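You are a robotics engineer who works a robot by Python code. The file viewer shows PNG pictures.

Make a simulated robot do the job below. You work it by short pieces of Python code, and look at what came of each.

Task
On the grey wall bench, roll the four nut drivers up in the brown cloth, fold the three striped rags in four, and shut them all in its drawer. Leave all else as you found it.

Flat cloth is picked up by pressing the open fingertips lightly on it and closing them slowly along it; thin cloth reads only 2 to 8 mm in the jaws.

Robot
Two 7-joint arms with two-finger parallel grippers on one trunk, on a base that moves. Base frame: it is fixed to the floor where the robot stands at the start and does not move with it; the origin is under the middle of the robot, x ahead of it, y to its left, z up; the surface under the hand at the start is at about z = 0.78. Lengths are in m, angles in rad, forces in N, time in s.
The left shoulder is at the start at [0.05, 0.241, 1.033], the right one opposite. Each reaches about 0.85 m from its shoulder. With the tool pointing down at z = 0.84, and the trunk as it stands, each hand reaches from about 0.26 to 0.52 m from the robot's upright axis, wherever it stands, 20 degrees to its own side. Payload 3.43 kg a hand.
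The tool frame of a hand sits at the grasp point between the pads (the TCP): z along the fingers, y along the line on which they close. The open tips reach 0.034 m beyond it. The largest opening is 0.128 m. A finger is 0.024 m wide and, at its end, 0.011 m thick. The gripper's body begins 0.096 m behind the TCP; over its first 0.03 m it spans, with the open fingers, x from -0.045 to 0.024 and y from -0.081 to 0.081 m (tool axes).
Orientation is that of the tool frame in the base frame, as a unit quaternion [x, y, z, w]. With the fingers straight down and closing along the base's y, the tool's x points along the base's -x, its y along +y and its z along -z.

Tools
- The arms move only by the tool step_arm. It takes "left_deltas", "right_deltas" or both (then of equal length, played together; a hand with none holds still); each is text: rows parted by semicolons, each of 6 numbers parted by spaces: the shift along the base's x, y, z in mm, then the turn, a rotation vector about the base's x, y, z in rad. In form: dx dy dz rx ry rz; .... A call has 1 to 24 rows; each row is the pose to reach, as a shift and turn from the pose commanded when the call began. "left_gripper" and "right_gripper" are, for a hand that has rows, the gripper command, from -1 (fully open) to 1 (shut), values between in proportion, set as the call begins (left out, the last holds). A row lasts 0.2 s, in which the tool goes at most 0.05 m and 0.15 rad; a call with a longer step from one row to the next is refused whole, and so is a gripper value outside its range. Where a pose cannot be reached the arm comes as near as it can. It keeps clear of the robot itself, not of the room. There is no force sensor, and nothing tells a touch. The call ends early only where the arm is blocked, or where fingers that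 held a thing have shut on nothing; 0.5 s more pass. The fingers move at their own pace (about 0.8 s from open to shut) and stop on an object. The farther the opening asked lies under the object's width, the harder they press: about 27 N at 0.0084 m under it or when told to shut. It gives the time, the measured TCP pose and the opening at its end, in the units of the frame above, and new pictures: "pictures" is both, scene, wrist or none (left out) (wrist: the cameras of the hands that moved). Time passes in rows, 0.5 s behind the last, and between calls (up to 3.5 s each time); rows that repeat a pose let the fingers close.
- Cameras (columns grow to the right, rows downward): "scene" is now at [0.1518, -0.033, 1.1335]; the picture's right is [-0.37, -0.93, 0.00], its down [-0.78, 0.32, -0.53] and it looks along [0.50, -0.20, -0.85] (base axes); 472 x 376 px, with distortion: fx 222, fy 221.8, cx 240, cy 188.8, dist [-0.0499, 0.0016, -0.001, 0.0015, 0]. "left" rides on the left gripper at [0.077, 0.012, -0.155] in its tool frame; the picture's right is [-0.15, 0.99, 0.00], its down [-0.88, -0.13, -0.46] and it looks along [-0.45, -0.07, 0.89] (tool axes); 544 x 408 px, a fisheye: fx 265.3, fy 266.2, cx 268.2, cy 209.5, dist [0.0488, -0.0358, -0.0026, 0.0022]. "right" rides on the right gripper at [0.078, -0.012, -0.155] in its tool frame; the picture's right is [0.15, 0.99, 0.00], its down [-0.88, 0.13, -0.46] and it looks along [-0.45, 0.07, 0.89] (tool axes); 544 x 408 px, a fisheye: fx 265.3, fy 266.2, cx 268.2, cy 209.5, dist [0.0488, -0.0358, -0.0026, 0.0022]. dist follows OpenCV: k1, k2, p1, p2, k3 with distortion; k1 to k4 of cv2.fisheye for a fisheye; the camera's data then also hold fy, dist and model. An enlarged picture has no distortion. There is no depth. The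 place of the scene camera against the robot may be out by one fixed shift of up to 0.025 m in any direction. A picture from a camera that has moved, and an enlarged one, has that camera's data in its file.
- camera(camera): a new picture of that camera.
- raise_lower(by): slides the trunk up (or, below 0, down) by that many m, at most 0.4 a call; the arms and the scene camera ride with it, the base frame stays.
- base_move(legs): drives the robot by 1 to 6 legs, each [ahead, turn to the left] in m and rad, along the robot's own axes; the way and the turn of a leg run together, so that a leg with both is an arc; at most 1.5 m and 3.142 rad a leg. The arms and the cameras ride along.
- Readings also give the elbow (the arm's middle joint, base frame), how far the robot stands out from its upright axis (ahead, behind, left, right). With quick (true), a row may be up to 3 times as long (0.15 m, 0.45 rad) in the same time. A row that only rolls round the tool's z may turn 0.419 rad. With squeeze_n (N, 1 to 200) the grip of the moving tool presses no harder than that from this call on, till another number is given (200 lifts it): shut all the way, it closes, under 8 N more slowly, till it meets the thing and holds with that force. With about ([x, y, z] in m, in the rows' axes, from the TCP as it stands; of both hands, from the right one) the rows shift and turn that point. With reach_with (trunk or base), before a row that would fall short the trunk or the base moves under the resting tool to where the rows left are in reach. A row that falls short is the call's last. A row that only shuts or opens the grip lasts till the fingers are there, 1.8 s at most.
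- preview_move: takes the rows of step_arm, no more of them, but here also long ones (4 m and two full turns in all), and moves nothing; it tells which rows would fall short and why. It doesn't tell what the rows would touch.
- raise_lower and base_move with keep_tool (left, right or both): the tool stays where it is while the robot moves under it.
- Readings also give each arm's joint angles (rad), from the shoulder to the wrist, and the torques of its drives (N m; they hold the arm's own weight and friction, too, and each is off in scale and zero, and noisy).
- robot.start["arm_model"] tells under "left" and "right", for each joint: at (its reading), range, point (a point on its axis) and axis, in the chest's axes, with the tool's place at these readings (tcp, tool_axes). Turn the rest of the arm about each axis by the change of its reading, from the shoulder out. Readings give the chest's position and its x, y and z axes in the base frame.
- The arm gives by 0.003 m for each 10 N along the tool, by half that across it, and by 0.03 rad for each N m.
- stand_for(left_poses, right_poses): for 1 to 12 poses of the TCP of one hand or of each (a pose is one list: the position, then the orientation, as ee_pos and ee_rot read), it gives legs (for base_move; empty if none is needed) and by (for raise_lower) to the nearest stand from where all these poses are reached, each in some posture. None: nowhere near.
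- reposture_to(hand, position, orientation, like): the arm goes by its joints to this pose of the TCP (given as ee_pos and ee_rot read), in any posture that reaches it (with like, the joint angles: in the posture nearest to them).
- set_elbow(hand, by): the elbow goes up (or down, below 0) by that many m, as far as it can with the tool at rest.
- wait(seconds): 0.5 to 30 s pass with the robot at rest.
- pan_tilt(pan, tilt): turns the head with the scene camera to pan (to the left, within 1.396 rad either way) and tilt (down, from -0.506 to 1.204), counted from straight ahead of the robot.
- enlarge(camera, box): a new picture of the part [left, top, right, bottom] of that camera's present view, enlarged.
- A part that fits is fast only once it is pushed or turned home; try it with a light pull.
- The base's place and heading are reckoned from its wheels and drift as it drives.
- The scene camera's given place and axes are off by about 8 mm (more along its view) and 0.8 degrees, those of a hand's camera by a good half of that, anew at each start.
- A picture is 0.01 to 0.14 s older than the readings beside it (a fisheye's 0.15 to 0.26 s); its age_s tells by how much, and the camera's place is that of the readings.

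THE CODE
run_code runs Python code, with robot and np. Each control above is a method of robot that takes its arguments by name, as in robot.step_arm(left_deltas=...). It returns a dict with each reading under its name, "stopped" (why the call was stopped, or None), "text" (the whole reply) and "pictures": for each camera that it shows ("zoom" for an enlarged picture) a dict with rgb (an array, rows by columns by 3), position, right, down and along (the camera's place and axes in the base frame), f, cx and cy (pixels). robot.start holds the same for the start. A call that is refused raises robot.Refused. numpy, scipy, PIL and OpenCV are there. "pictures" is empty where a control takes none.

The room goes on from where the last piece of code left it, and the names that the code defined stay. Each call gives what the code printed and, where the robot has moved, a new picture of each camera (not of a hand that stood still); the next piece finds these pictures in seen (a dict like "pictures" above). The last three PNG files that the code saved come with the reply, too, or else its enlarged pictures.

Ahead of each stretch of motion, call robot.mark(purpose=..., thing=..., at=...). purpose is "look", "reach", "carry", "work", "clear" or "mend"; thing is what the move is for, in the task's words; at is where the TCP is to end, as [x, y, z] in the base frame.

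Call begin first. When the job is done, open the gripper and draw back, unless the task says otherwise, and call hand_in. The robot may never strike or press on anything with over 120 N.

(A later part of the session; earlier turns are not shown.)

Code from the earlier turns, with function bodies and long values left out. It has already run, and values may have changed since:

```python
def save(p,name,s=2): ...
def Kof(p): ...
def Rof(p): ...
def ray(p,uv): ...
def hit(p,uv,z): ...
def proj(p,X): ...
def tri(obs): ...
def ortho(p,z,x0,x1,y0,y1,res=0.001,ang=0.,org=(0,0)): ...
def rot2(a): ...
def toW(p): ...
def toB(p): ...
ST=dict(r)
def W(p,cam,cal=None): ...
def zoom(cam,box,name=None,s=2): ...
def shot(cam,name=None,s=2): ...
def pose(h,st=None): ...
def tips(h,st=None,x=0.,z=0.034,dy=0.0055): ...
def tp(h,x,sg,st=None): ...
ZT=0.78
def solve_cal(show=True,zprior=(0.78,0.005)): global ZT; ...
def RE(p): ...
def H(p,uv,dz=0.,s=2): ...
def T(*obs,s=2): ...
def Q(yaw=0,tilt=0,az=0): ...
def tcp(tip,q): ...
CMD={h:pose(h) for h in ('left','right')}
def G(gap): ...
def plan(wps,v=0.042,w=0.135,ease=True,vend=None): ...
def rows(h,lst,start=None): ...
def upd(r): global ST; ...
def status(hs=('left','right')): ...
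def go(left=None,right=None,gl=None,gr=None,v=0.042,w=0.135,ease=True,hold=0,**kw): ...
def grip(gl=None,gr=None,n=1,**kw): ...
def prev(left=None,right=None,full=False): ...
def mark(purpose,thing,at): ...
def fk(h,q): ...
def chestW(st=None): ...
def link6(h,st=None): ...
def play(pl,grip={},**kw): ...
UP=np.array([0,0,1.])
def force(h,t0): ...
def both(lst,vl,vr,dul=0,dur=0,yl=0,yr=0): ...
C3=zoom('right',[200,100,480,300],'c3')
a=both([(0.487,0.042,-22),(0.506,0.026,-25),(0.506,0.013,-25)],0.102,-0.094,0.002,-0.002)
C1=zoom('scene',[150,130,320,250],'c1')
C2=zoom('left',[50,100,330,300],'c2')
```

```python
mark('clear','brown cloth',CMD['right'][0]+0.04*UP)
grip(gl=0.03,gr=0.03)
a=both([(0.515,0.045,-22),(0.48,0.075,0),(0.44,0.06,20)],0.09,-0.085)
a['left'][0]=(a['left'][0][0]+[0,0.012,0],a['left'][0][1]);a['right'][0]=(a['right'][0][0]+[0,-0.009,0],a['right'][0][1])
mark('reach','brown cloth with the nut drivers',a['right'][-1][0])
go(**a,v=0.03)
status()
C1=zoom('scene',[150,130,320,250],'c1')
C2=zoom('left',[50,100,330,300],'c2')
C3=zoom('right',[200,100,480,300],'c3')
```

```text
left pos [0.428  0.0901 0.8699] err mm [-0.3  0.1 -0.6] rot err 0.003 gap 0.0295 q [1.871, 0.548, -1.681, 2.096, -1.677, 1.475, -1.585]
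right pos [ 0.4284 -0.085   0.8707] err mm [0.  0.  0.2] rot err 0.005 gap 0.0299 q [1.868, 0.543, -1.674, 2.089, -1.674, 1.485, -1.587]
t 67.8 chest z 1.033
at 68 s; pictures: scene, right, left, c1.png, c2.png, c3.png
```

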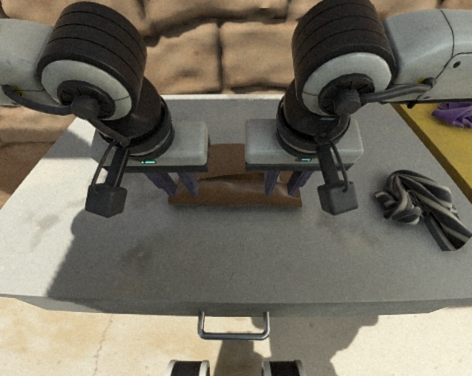

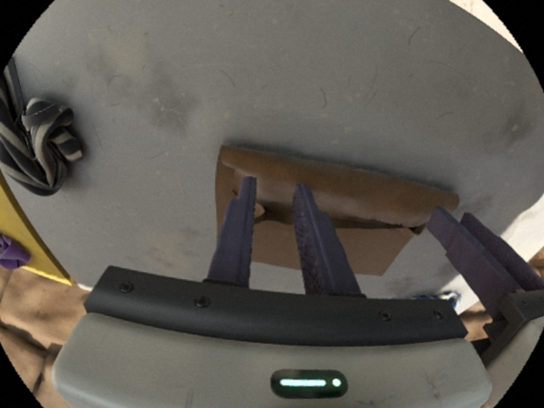

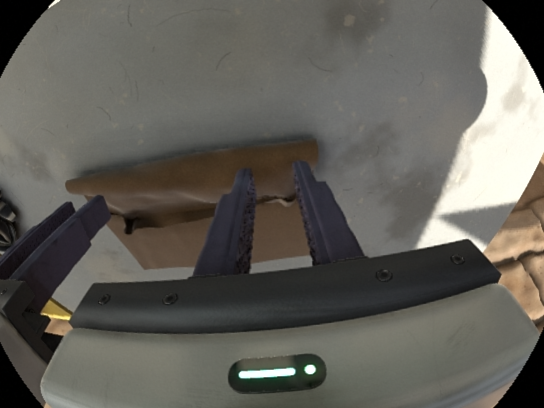

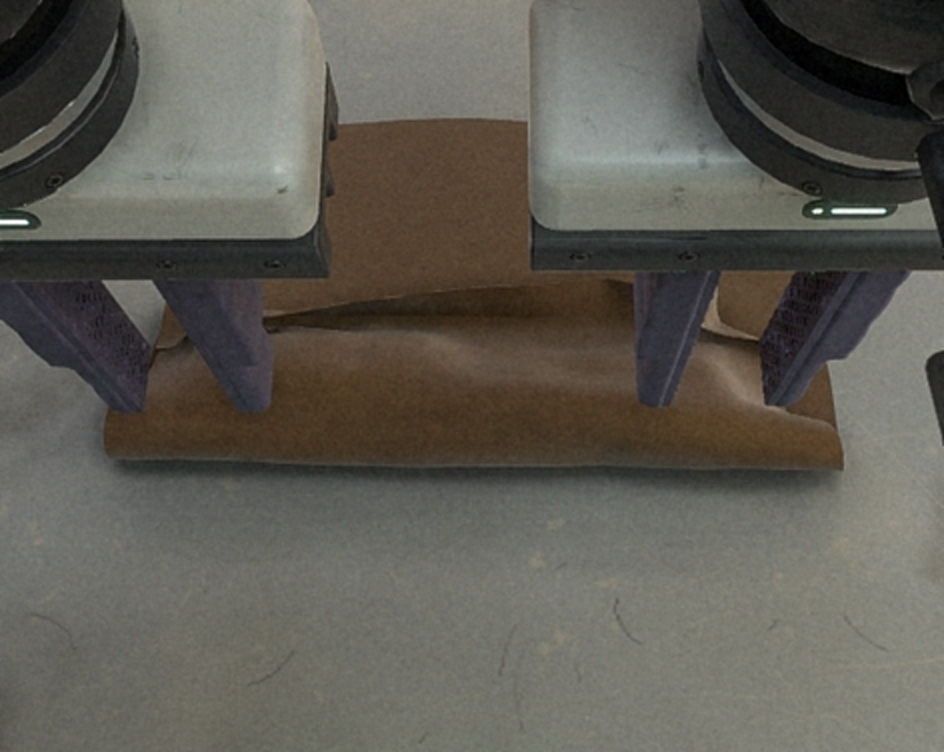

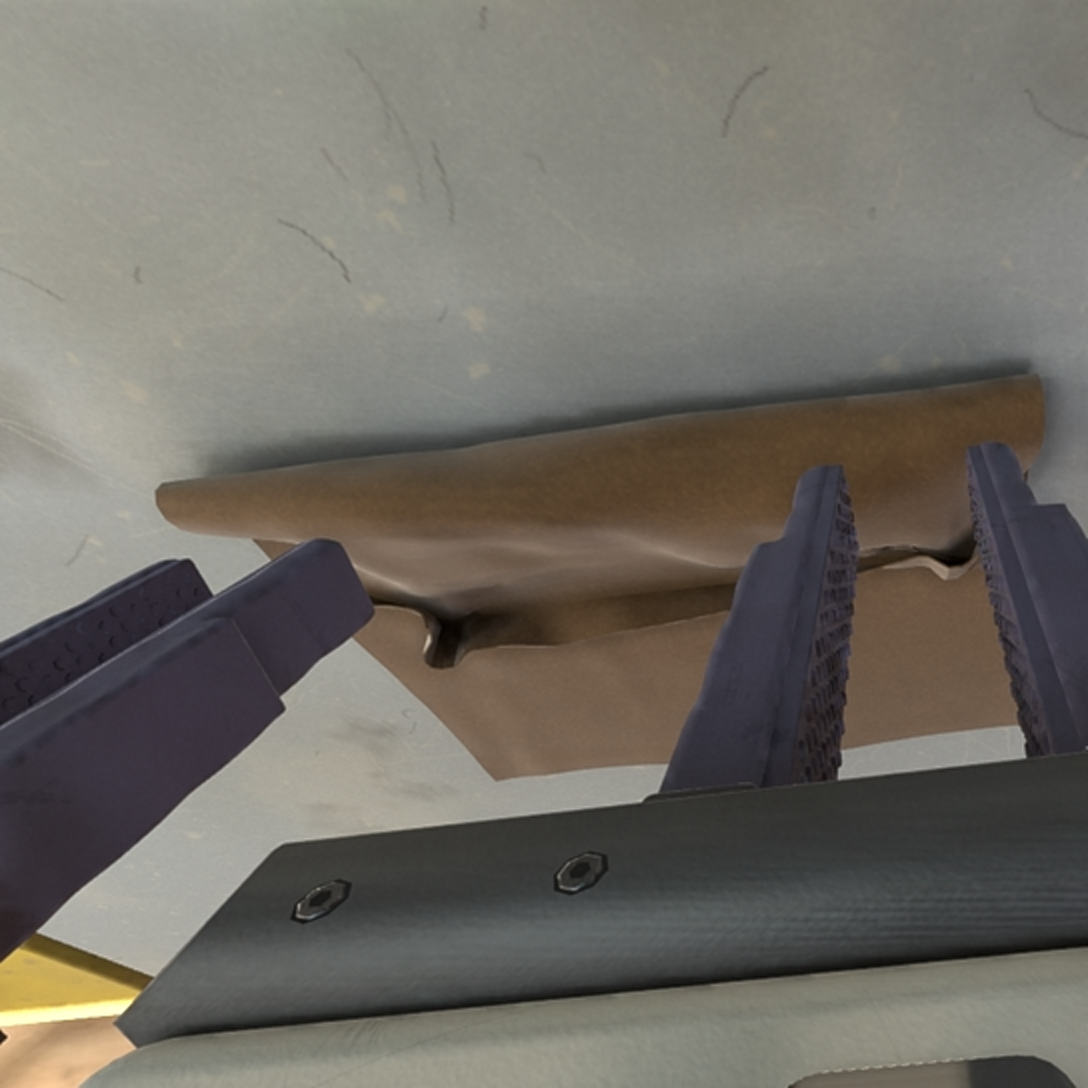

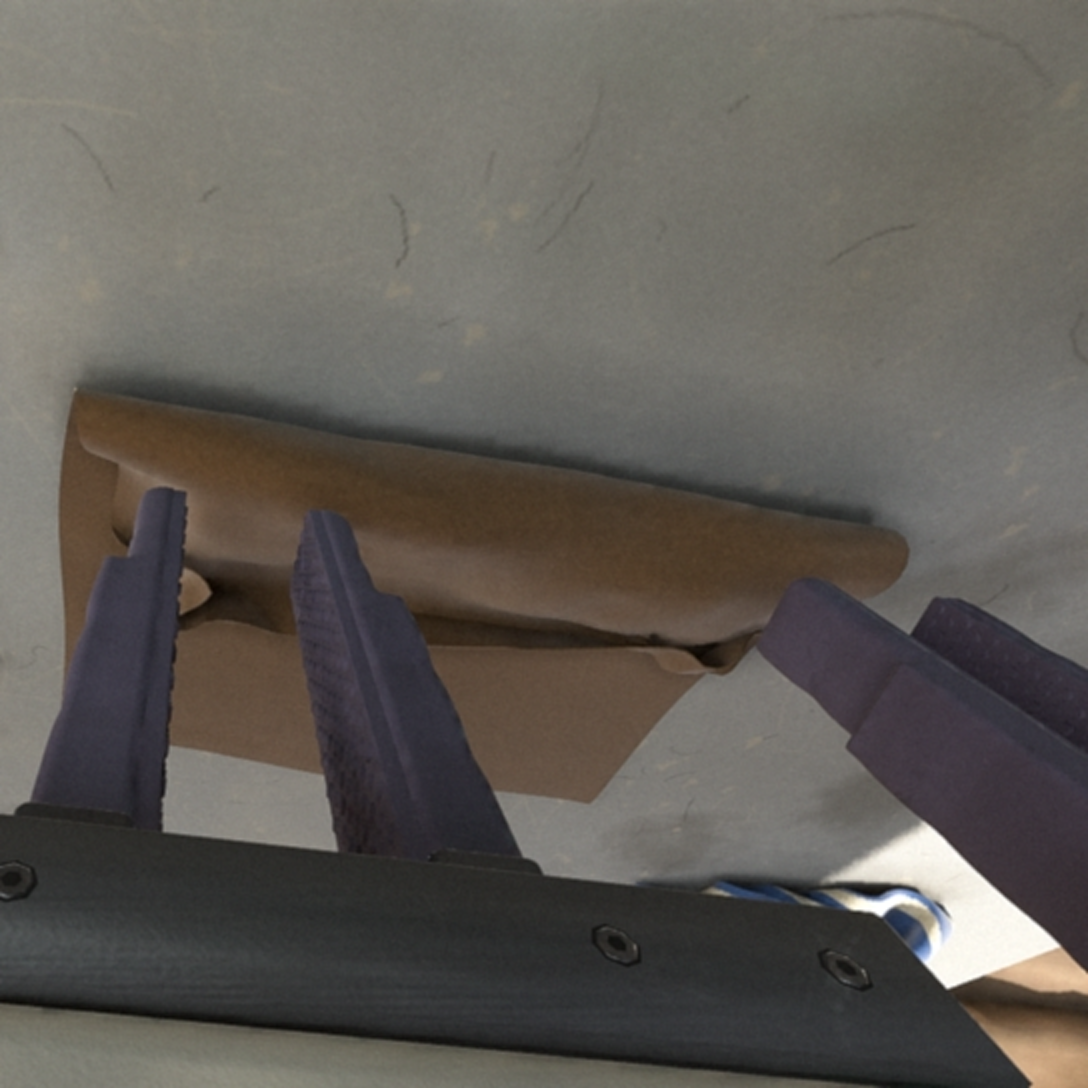

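```python
def curve3(pA,ptsA,pB,polyB,s=2):
    pA=RE(pA);pB=RE(pB);polyB=np.array(polyB,float)
    dense=np.vstack([np.linspace(polyB[i],polyB[i+1],30) for i in range(len(polyB)-1)])
    out=[]
    for uv in ptsA:
        zs=np.linspace(ZT-0.005,ZT+0.08,171);d=ray(pA,(np.array(uv)+.5)/s-.5)[0]
        X=pA['position']+np.outer((zs-pA['position'][2])/d[2],d);u=(proj(pB,X)+.5)*s-.5
        dd=np.linalg.norm(u[:,None]-dense[None],axis=2).min(1);i=dd.argmin();out.append(np.r_[X[i],dd[i]])
    return np.array(out)
print(curve3(C1,[(290,315),(380,300),(470,288),(560,282),(620,280)],C3,[(190,625),(230,620),(290,633),(430,645),(550,648),(650,647)]))
print(H(C1,[(110,457),(300,462),(470,465),(650,467),(840,468)],0.010))
print(T((C1,(843,467)),(C3,(77,390))),T((C1,(107,456)),(C2,(1038,376))))
print(H(C2,[(497,779),(850,750),(1020,727)],0.002),H(C3,[(590,802),(172,746)],0.002))
```

```text
[[ 0.5091  0.0716  0.7941  0.2696]
 [ 0.521   0.0367  0.7901  0.674 ]
 [ 0.5305  0.0002  0.7871  0.3708]
 [ 0.5357 -0.0374  0.7851  0.0692]
 [ 0.5481 -0.0641  0.7736  0.3035]]
[[ 0.4432  0.1313  0.7886]
 [ 0.4405  0.0611  0.7886]
 [ 0.4388 -0.0012  0.7886]
 [ 0.4375 -0.0668  0.7886]
 [ 0.4367 -0.1358  0.7886]]
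(array([ 0.4335, -0.1354,  0.7932]), [0.00024097678572654256, 0.0002409767857264431]) (array([0.4396, 0.1304, 0.7937]), [0.0001434170347188424, 0.00014341703471885774])
[[ 0.6395 -0.1424  0.7806]
 [ 0.6514  0.038   0.7806]
 [ 0.6486  0.1241  0.7806]] [[ 0.6429  0.1288  0.7806]
 [ 0.637  -0.0881  0.7806]]
at 68 s; pictures: none, as the robot has not moved
```

```python
q7=Q(0,7)
pl_=tcp([0.6445,0.093,ZT+0.0025],q7); pr_=tcp([0.635,-0.103,ZT+0.002],q7)
prev(left=[(pl_,q7)],right=[(pr_,q7)])
mark('reach','far edge of the brown cloth',pr_)
go(left=[(pl_+[-0.03,0,0.045],q7),(pl_+[0,0,0.012],q7),(pl_,q7)],right=[(pr_+[-0.03,0,0.045],q7),(pr_+[0,0,0.012],q7),(pr_,q7)],gl=0.05,gr=0.05,v=[0.04,0.025,0.012])
status()
C2=zoom('left',[190,110,370,260],'c2',1)
C3=zoom('right',[190,110,370,260],'c3',1)
C1=zoom('scene',[150,110,320,230],'c1')
```

```text
every row is in reach
left pos [0.6402 0.0937 0.817 ] err mm [-0.2  0.7  2.2] rot err 0.001 gap 0.0497 q [1.649, 0.106, -1.695, 0.75, -1.506, 1.452, -2.499]
right pos [ 0.6307 -0.1031  0.8161] err mm [-0.1 -0.1  1.8] rot err 0.003 gap 0.0497 q [1.655, 0.187, -1.693, 0.876, -1.518, 1.449, -2.456]
t 70.0 chest z 1.0328
at 70 s; pictures: scene, right, left, c2.png, c3.png, c1.png
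```

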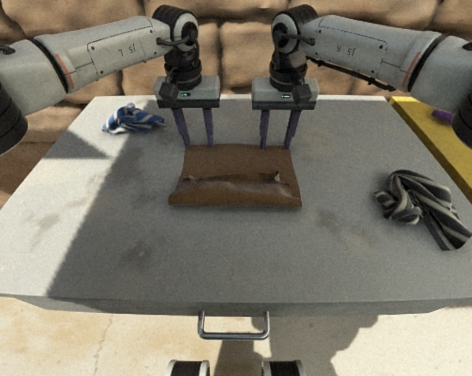

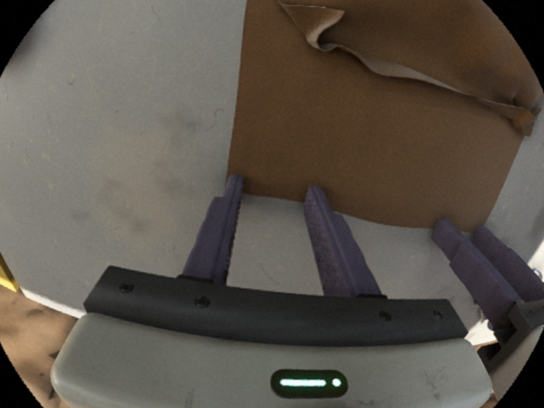

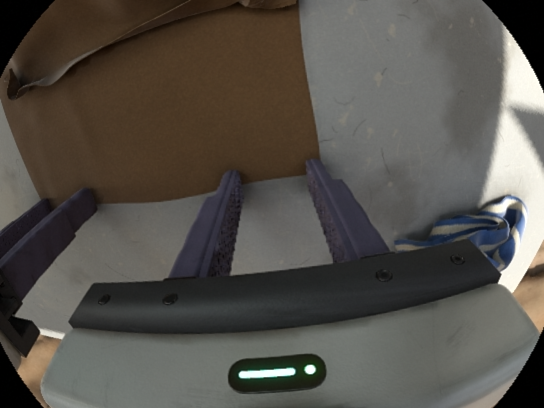

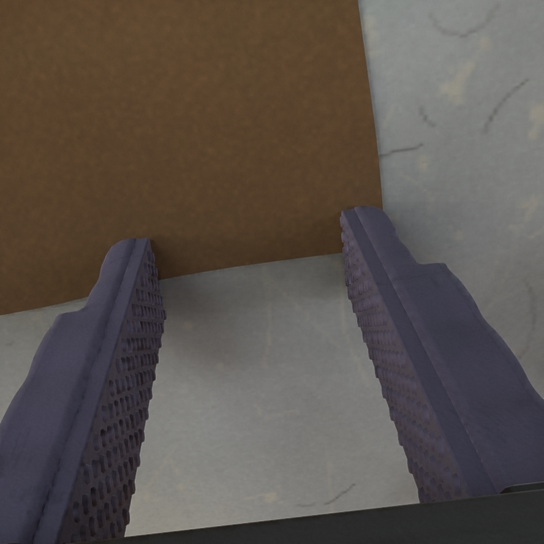

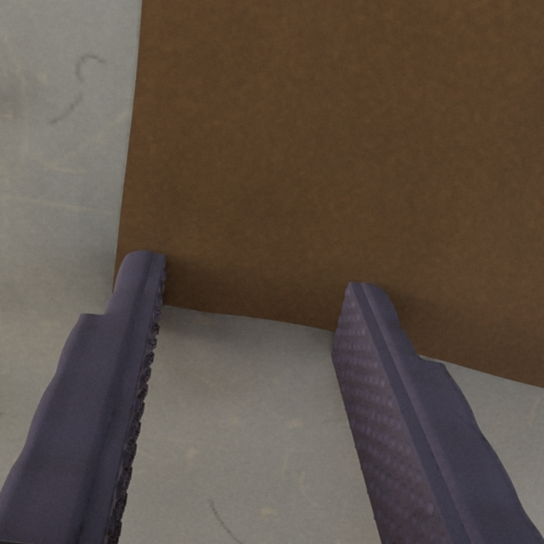

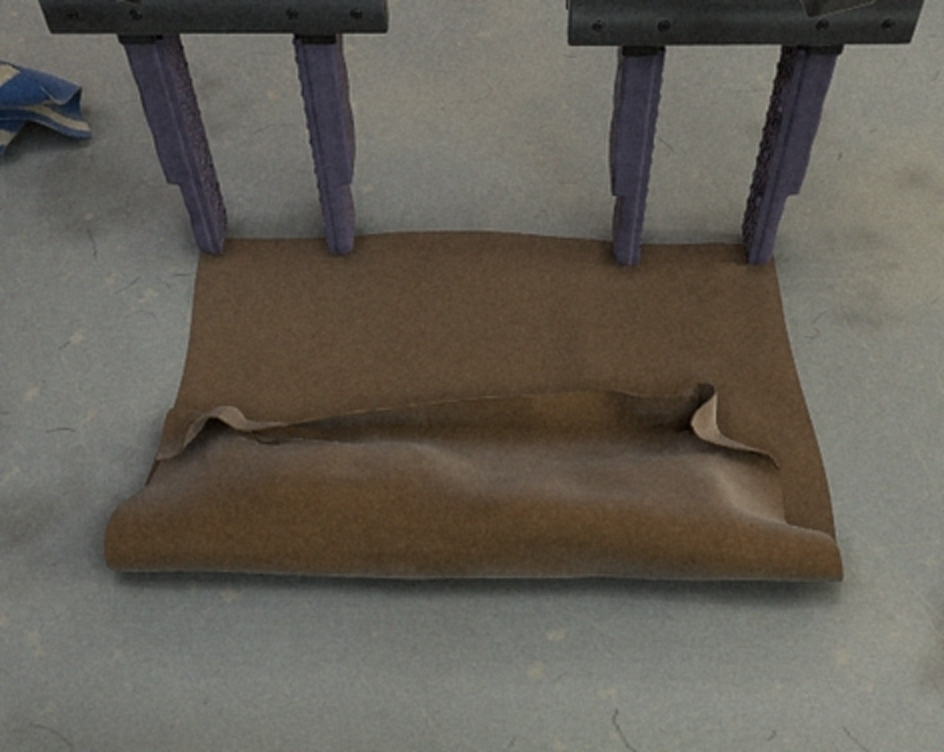

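```python
mark('work','pinch the far edge of the brown cloth',pr_)
grip(gl=0,gr=0,squeeze_n=12)
status()
C2=zoom('left',[190,110,370,260],'c2',1)
C3=zoom('right',[190,110,370,260],'c3',1)
C1=zoom('right',[230,0,544,140],'c1')
```

```text
left pos [0.6404 0.0926 0.8171] err mm [ 0.  -0.4  2.3] rot err 0.007 gap 0.0068 q [1.648, 0.103, -1.691, 0.744, -1.503, 1.454, -2.508]
right pos [ 0.6305 -0.1027  0.8162] err mm [-0.4  0.3  1.9] rot err 0.006 gap 0.0072 q [1.655, 0.19, -1.691, 0.883, -1.517, 1.445, -2.454]
t 73.0 chest z 1.0326
at 73 s; pictures: scene, right, left, c2.png, c3.png, c1.png
```

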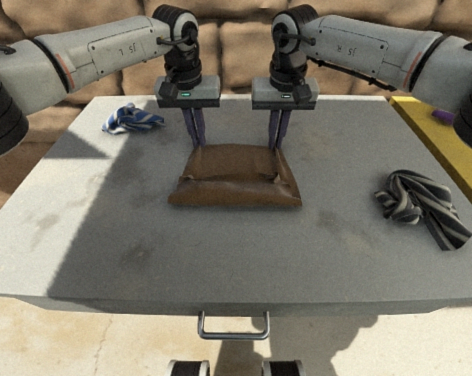

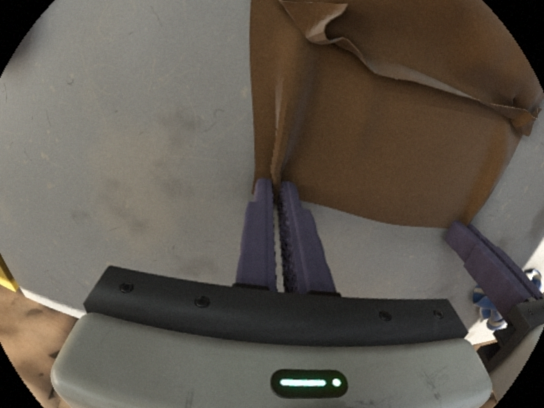

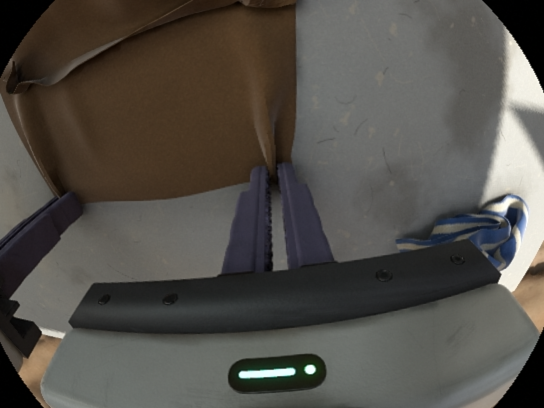

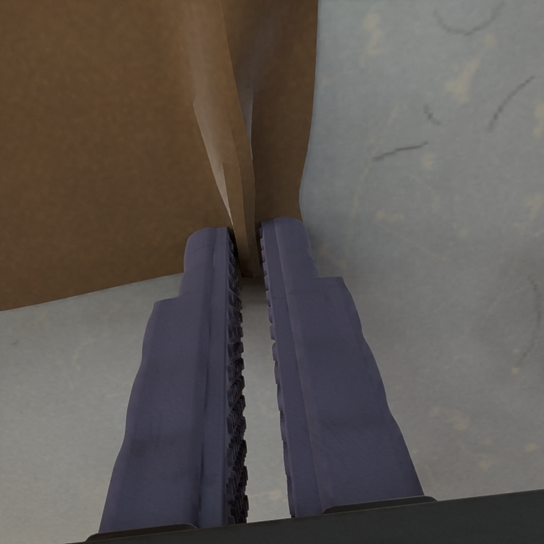

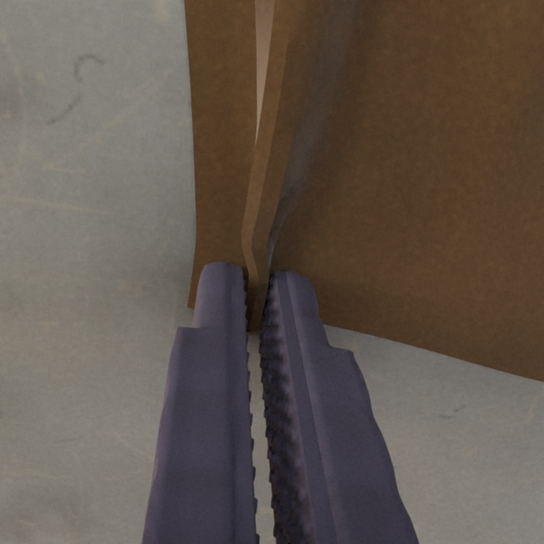

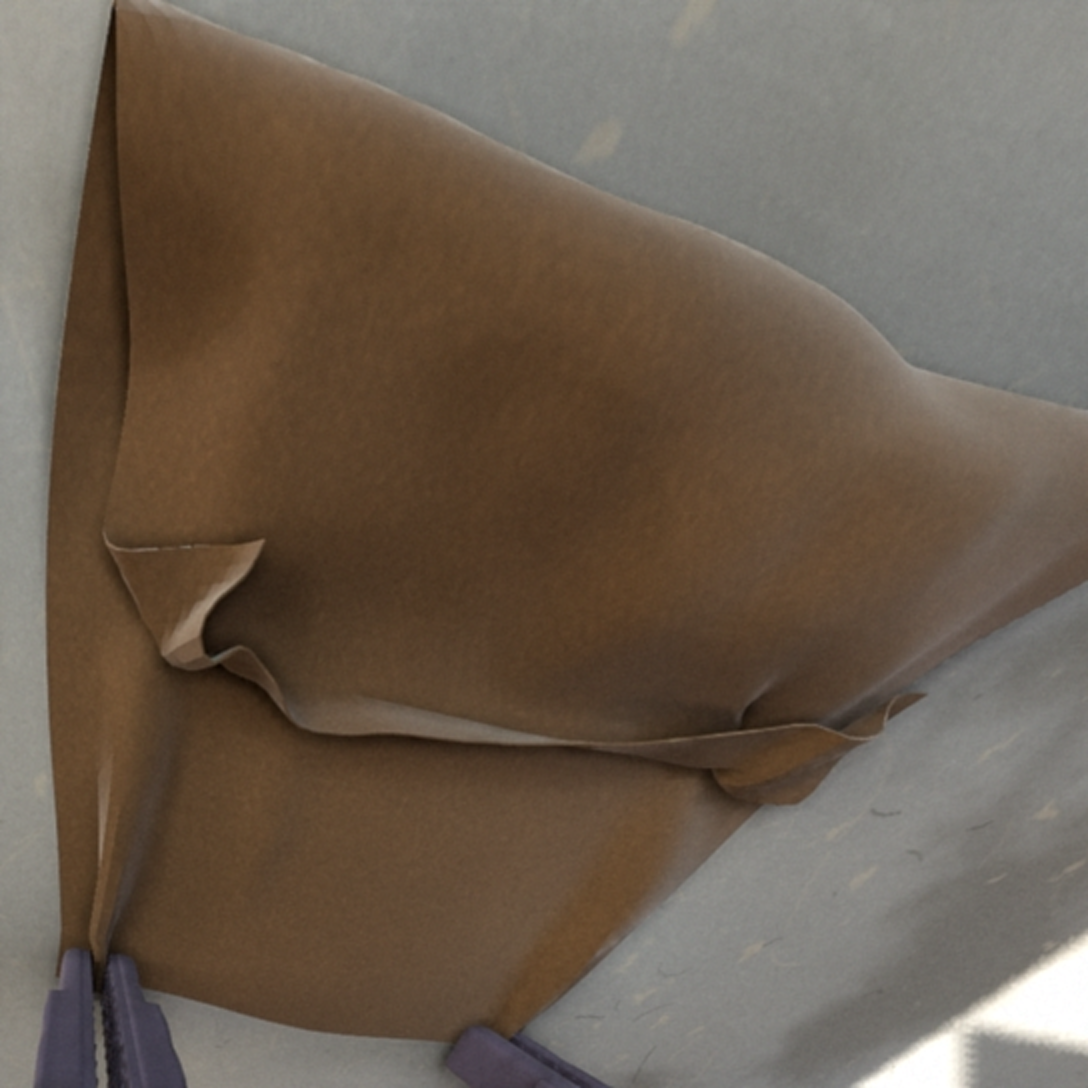

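```python
a=both([(0.624,0.05,9),(0.59,0.10,13),(0.54,0.134,17),(0.495,0.153,20),(0.468,0.172,22)],0.093,-0.103,0.002,-0.002)
for i in range(len(a['left'])):
    a['left'][i][0][1]+=0.001*i; a['right'][i][0][1]+=0.0012*i; a['right'][i][0][2]-=0.001*i
mark('work','roll the nut drivers up in the brown cloth',a['right'][-1][0])
go(**a,v=0.02,gl=0,gr=0,squeeze_n=200)
status()
C1=zoom('scene',[140,110,330,250],'c1')
```

```text
left pos [0.4572 0.097  0.9823] err mm [-0.   0.   0.2] rot err 0.005 gap 0.0068 q [2.054, 0.543, -1.566, 1.894, -1.471, 1.593, -1.791]
right pos [ 0.4533 -0.0983  0.978 ] err mm [-0.  -0.1 -0.1] rot err 0.004 gap 0.0072 q [2.046, 0.564, -1.562, 1.922, -1.477, 1.595, -1.784]
t 76.3 chest z 1.0317
at 76 s; pictures: scene, right, left, c1.png
```

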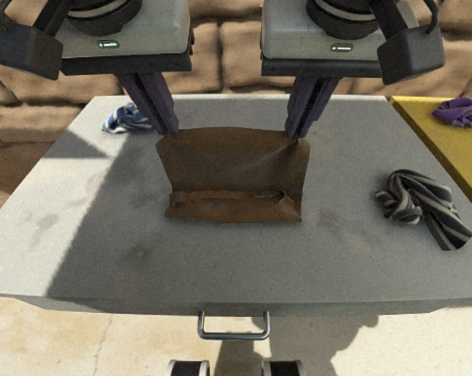

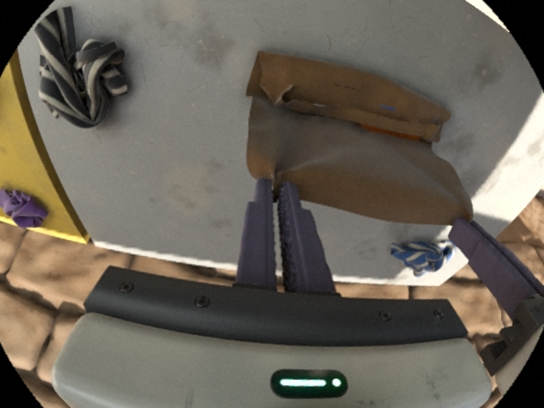

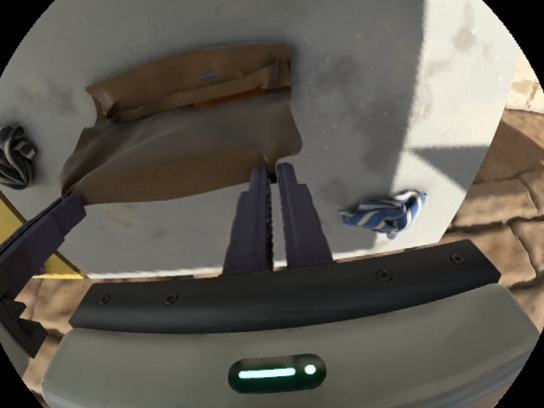

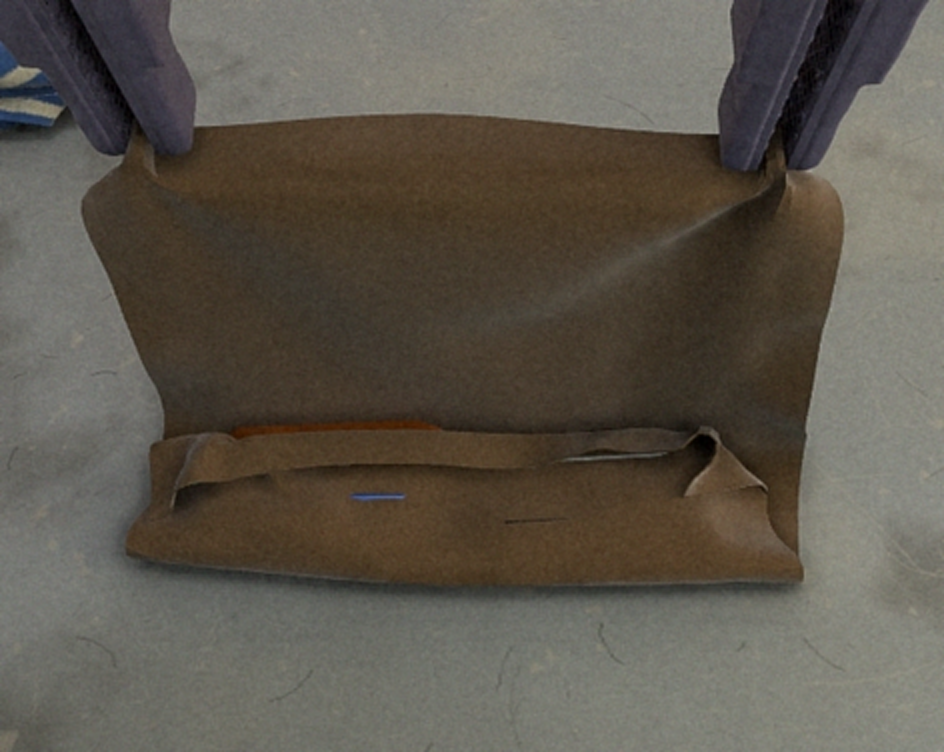

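```python
print(H(C1,[(128,552),(300,575),(470,585),(650,584),(802,580)],0.008))
a=both([(0.425,0.153,22),(0.385,0.124,22),(0.357,0.088,21),(0.345,0.05,20),(0.346,0.016,20)],0.097,-0.098,0.002,-0.003)
prev(**a)
mark('work','roll the nut drivers up in the brown cloth',a['right'][-1][0])
go(**a,v=0.02)
status()
C1=zoom('scene',[140,170,330,300],'c1')
```

```text
[[ 0.4175  0.1345  0.7866]
 [ 0.4064  0.0649  0.7866]
 [ 0.4015 -0.0015  0.7866]
 [ 0.4015 -0.0712  0.7866]
 [ 0.403  -0.1303  0.7866]]
every row is in reach
left pos [0.336  0.0965 0.826 ] err mm [-0.4 -0.5 -0.5] rot err 0.003 gap 0.0068 q [1.883, 0.534, -1.777, 2.419, -1.759, 1.445, -1.243]
right pos [ 0.3308 -0.0979  0.826 ] err mm [-0.6  0.1 -0.5] rot err 0.006 gap 0.0072 q [1.876, 0.557, -1.77, 2.45, -1.772, 1.456, -1.232]
t 80.3 chest z 1.0317
at 80 s; pictures: scene, right, left, c1.png
```

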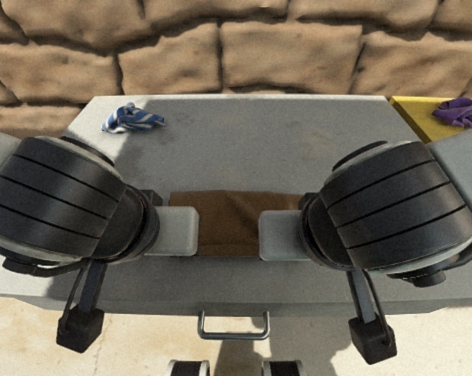

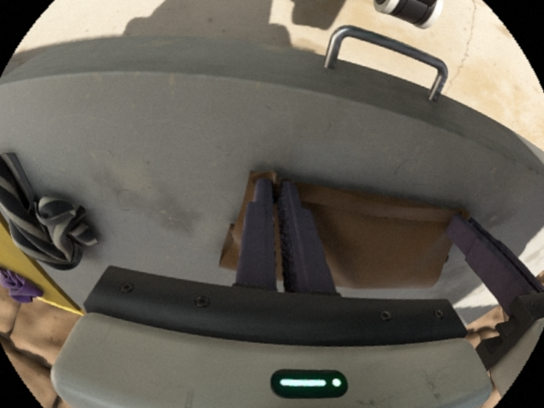

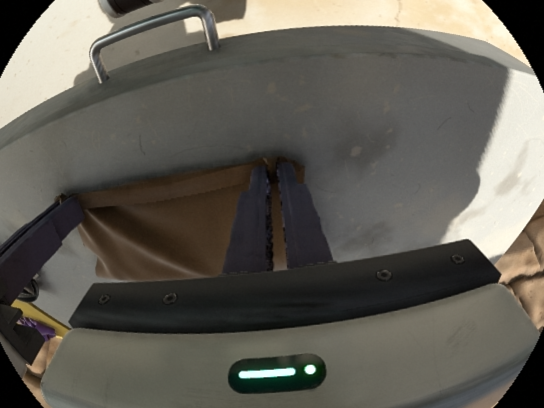

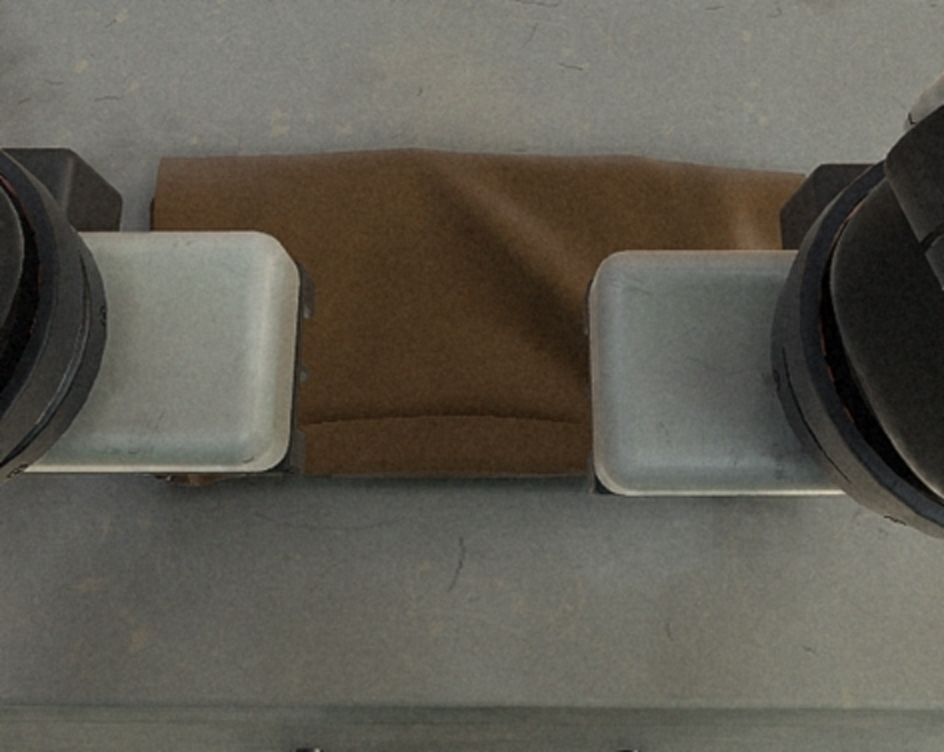

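```python
mark('clear','brown cloth',CMD['right'][0]+0.04*UP)
grip(gl=0.035,gr=0.035)
a=both([(0.322,0.02,10),(0.325,0.07,5)],0.097,-0.098,0.002,-0.003)
go(**a,v=0.025)
pl_=tcp([0.43,0.0,ZT+0.075],Q(90))
mark('reach','roll of nut drivers',pl_)
go(left=[(tcp([0.38,0.09,ZT+0.085],Q(30)),Q(30)),(pl_,Q(90))],right=[(tcp([0.34,-0.20,ZT+0.10],Q(-15)),Q(-15)),(tcp([0.35,-0.33,ZT+0.11],Q(-45)),Q(-45))],gl=0.10,gr=0.04)
status()
C1=zoom('scene',[140,160,330,290],'c1')
C2=zoom('left',[100,0,450,300],'c2')
```

```text
left pos [0.4296 0.0005 0.8872] err mm [-0.4  0.5 -0.4] rot err 0.003 gap 0.1001 q [1.972, 0.197, -1.775, 1.573, -1.178, 1.457, -0.26]
right pos [ 0.3498 -0.3306  0.9223] err mm [-0.2 -0.6 -0.3] rot err 0.006 gap 0.0403 q [2.012, 1.302, -1.623, 2.1, -1.269, 1.829, -1.52]
t 90.3 chest z 1.0327
at 90 s; pictures: scene, right, left, c1.png, c2.png
```

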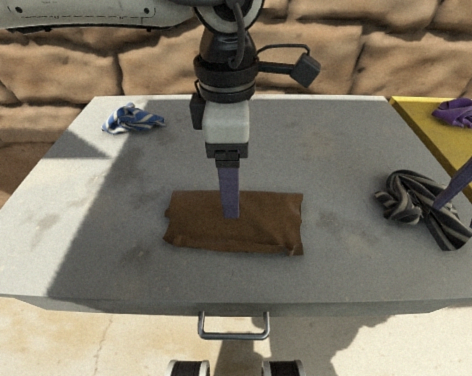

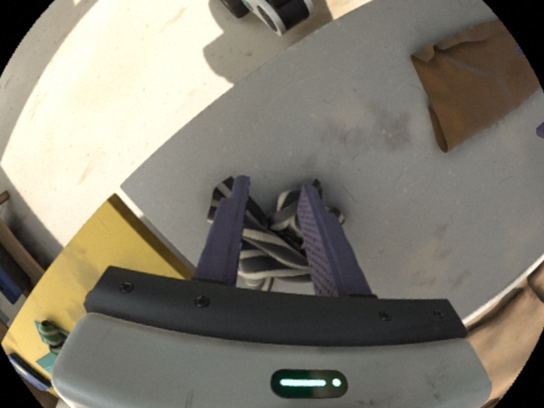

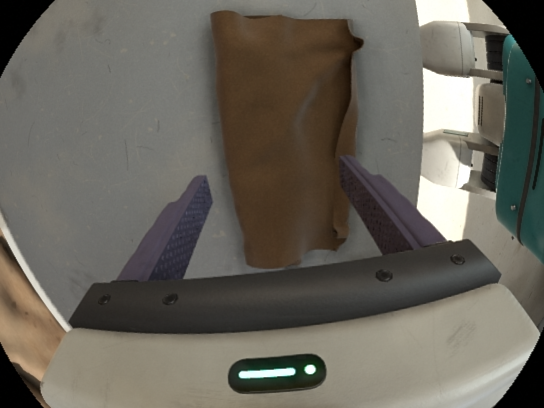

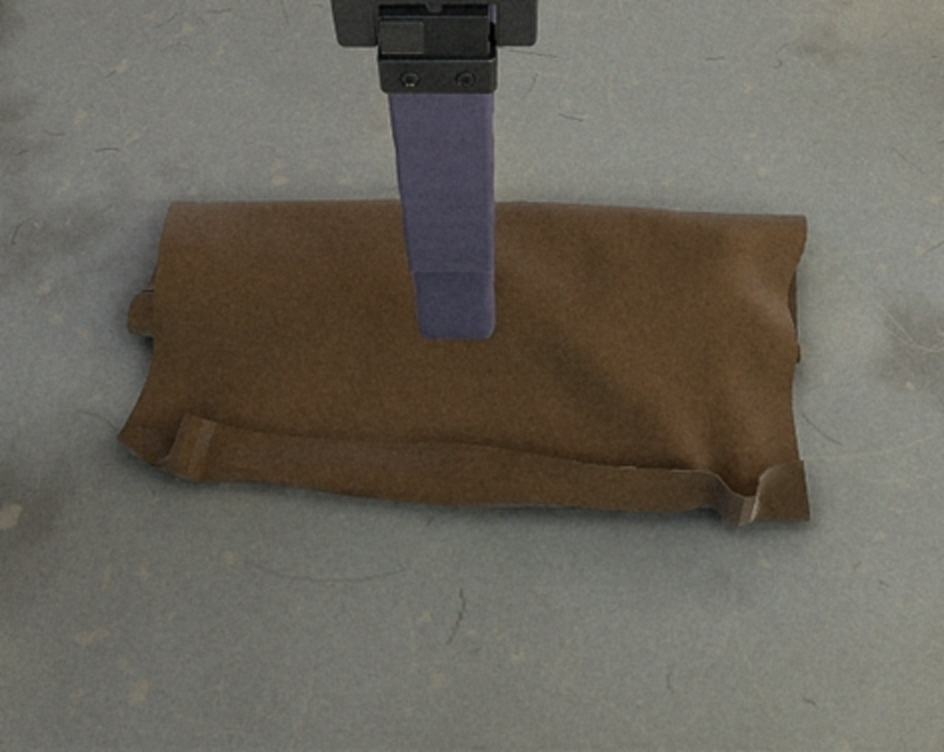

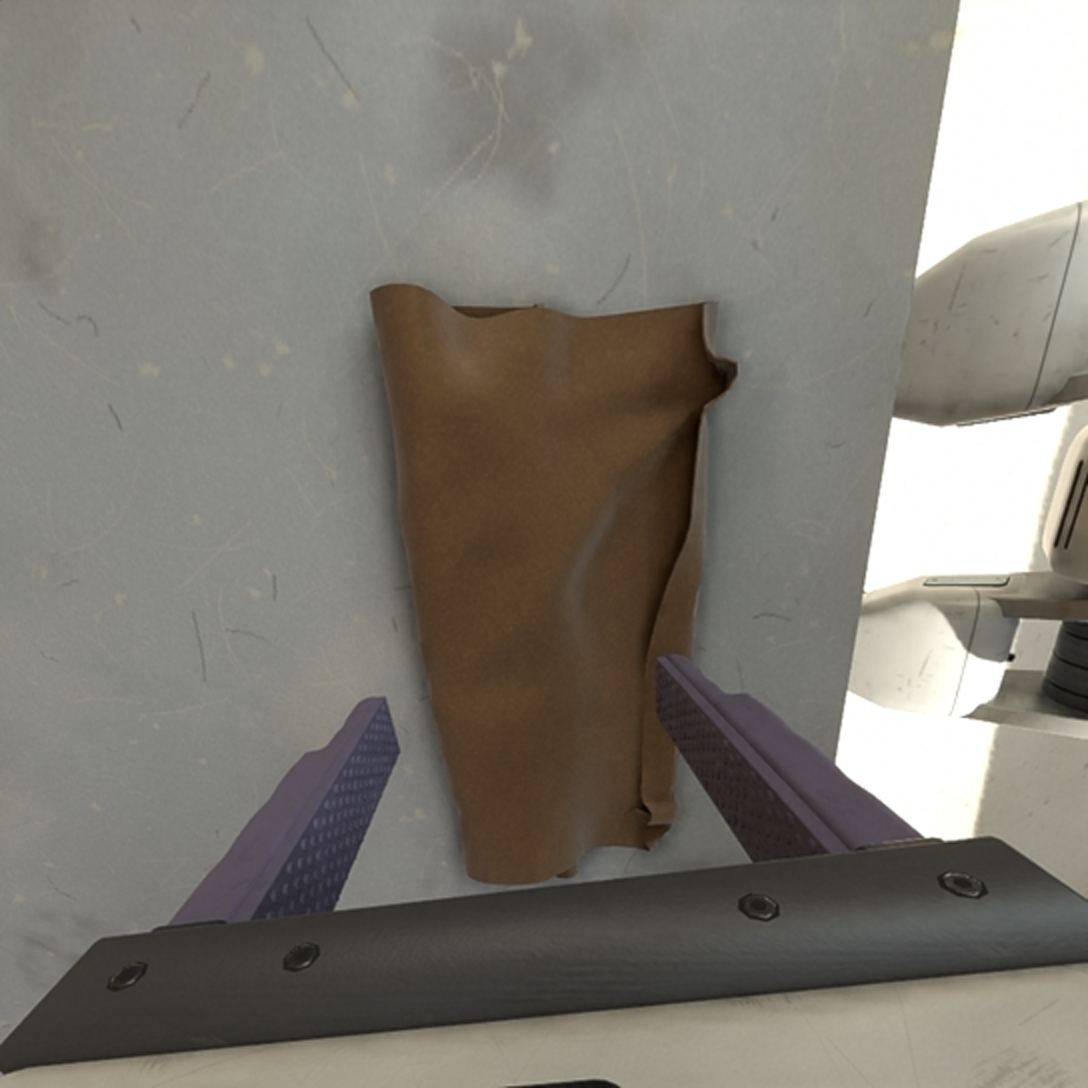

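```python
print(H(C1,[(170,203),(470,201),(805,217)],0.025),H(C1,[(130,325),(800,352),(470,505)],0.01))
qg=Q(89); g=tcp([0.433,0.0,ZT+0.008],qg)
go(left=[(g,qg)],v=0.022)
mark('work','roll the nut drivers up in the brown cloth',g)
grip(gl=0,squeeze_n=16)
status(['left'])
go(left=[(g+[0,0,0.075],qg)],v=0.02)
status(['left'])
C1=zoom('scene',[130,130,340,280],'c1')
C2=zoom('right',[380,0,544,200],'c2')
```

```text
[[ 0.4679  0.1249  0.8036]
 [ 0.4682 -0.0007  0.8036]
 [ 0.4587 -0.1391  0.8036]] [[ 0.417   0.1345  0.7886]
 [ 0.403  -0.1299  0.7886]
 [ 0.3405 -0.0023  0.7886]]
left pos [ 0.4331 -0.0003  0.8199] err mm [ 0.1 -0.3 -0.7] rot err 0.002 gap 0.0209 q [1.862, 0.185, -1.848, 1.597, -1.286, 1.353, -0.248]
t 95.1 chest z 1.0326
left pos [0.4334 0.0004 0.8953] err mm [ 0.4  0.4 -0.3] rot err 0.005 gap 0.0137 q [1.967, 0.194, -1.749, 1.548, -1.183, 1.491, -0.284]
t 96.6 chest z 1.0327
at 97 s; pictures: scene, left, c1.png, c2.png
```

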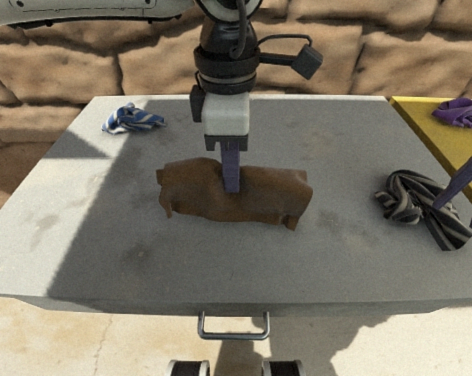

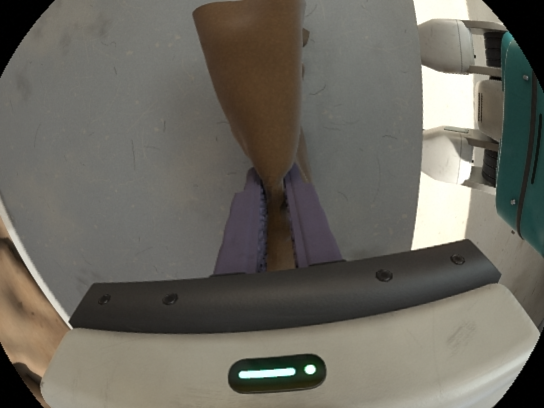

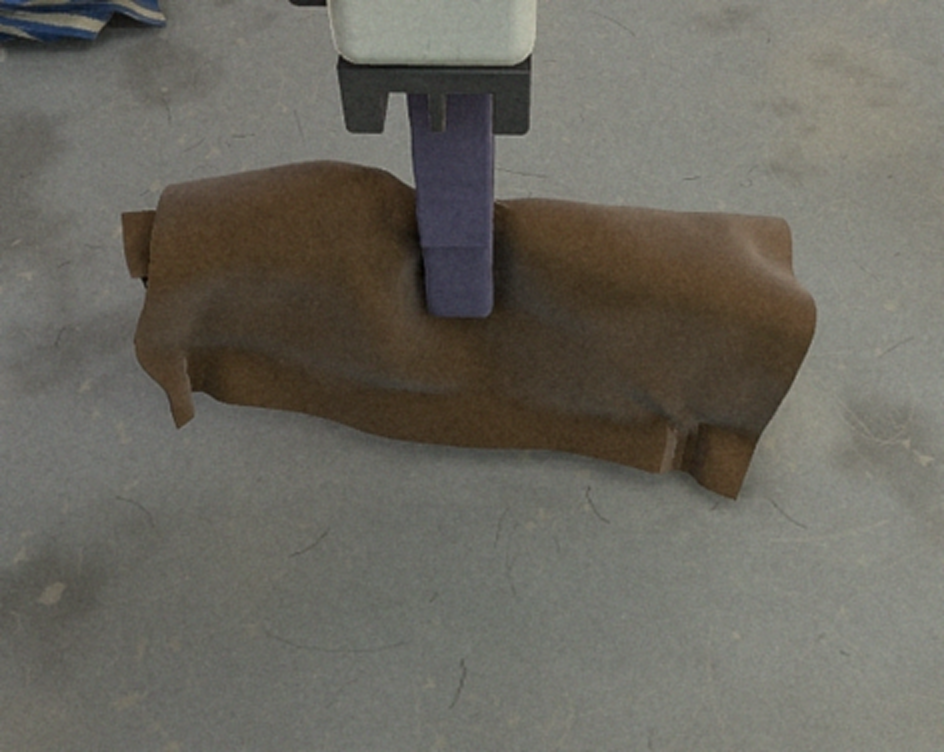

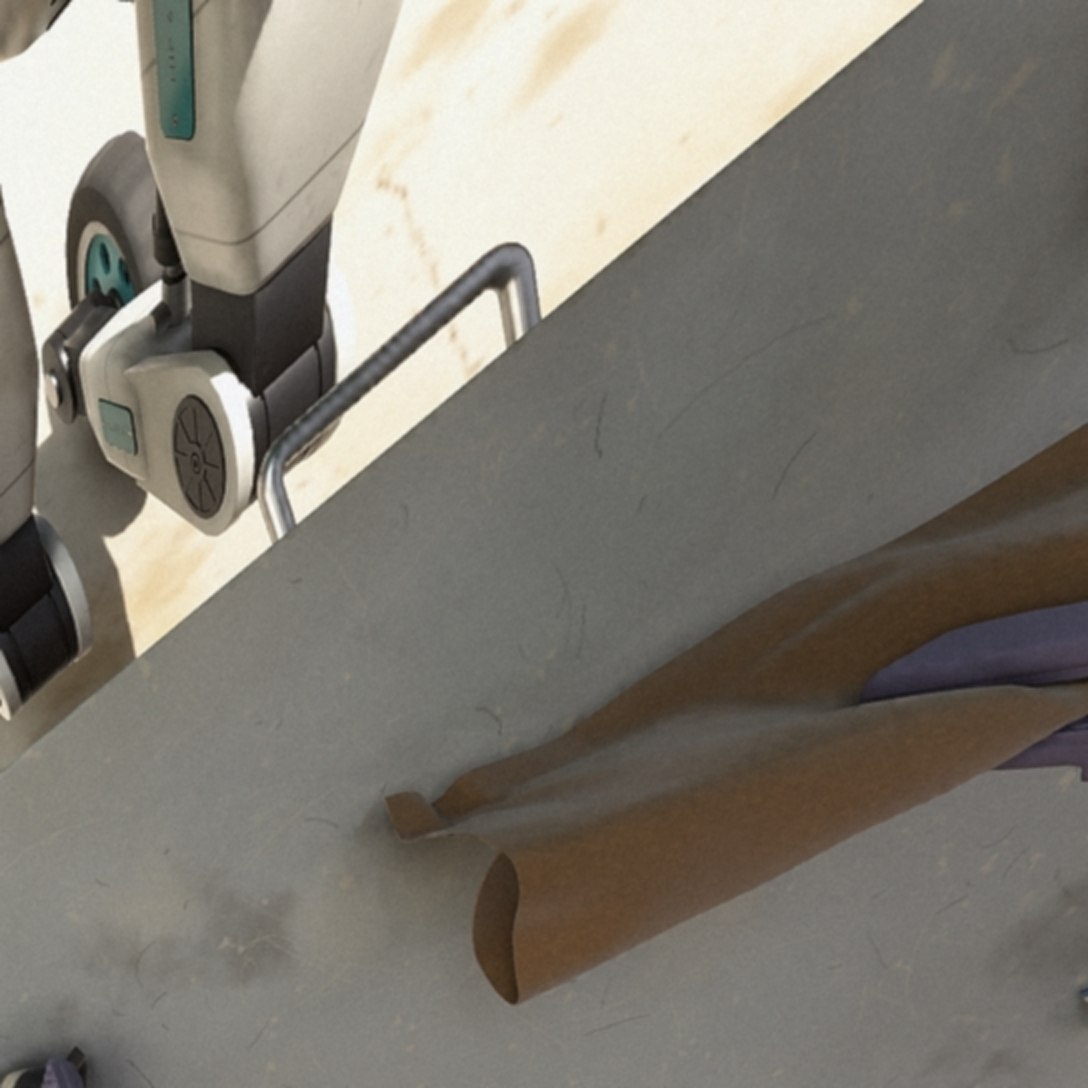

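```python
print(T((C1,(738,498)),(C2,(386,796))),T((C1,(738,498)),(C2,(403,839))))
print(T((C1,(788,220)),(C2,(516,1003))),T((C1,(815,310)),(C2,(503,852))))
C3=zoom('left',[130,0,430,270],'c3')
C4=zoom('right',[440,0,544,160],'c4')
```

```text
(array([ 0.3781, -0.112 ,  0.7897]), [0.0013858821815778285, 0.001385882181577725]) (array([ 0.3919, -0.113 ,  0.7866]), [0.012015052390998399, 0.012015052390998551])
(array([ 0.4646, -0.1336,  0.8637]), [0.0004411269802214727, 0.0004411269802215316]) (array([ 0.3994, -0.1296,  0.8741]), [0.005707934568120845, 0.0057079345681209405])
at 98 s; pictures: c3.png, c4.png
```

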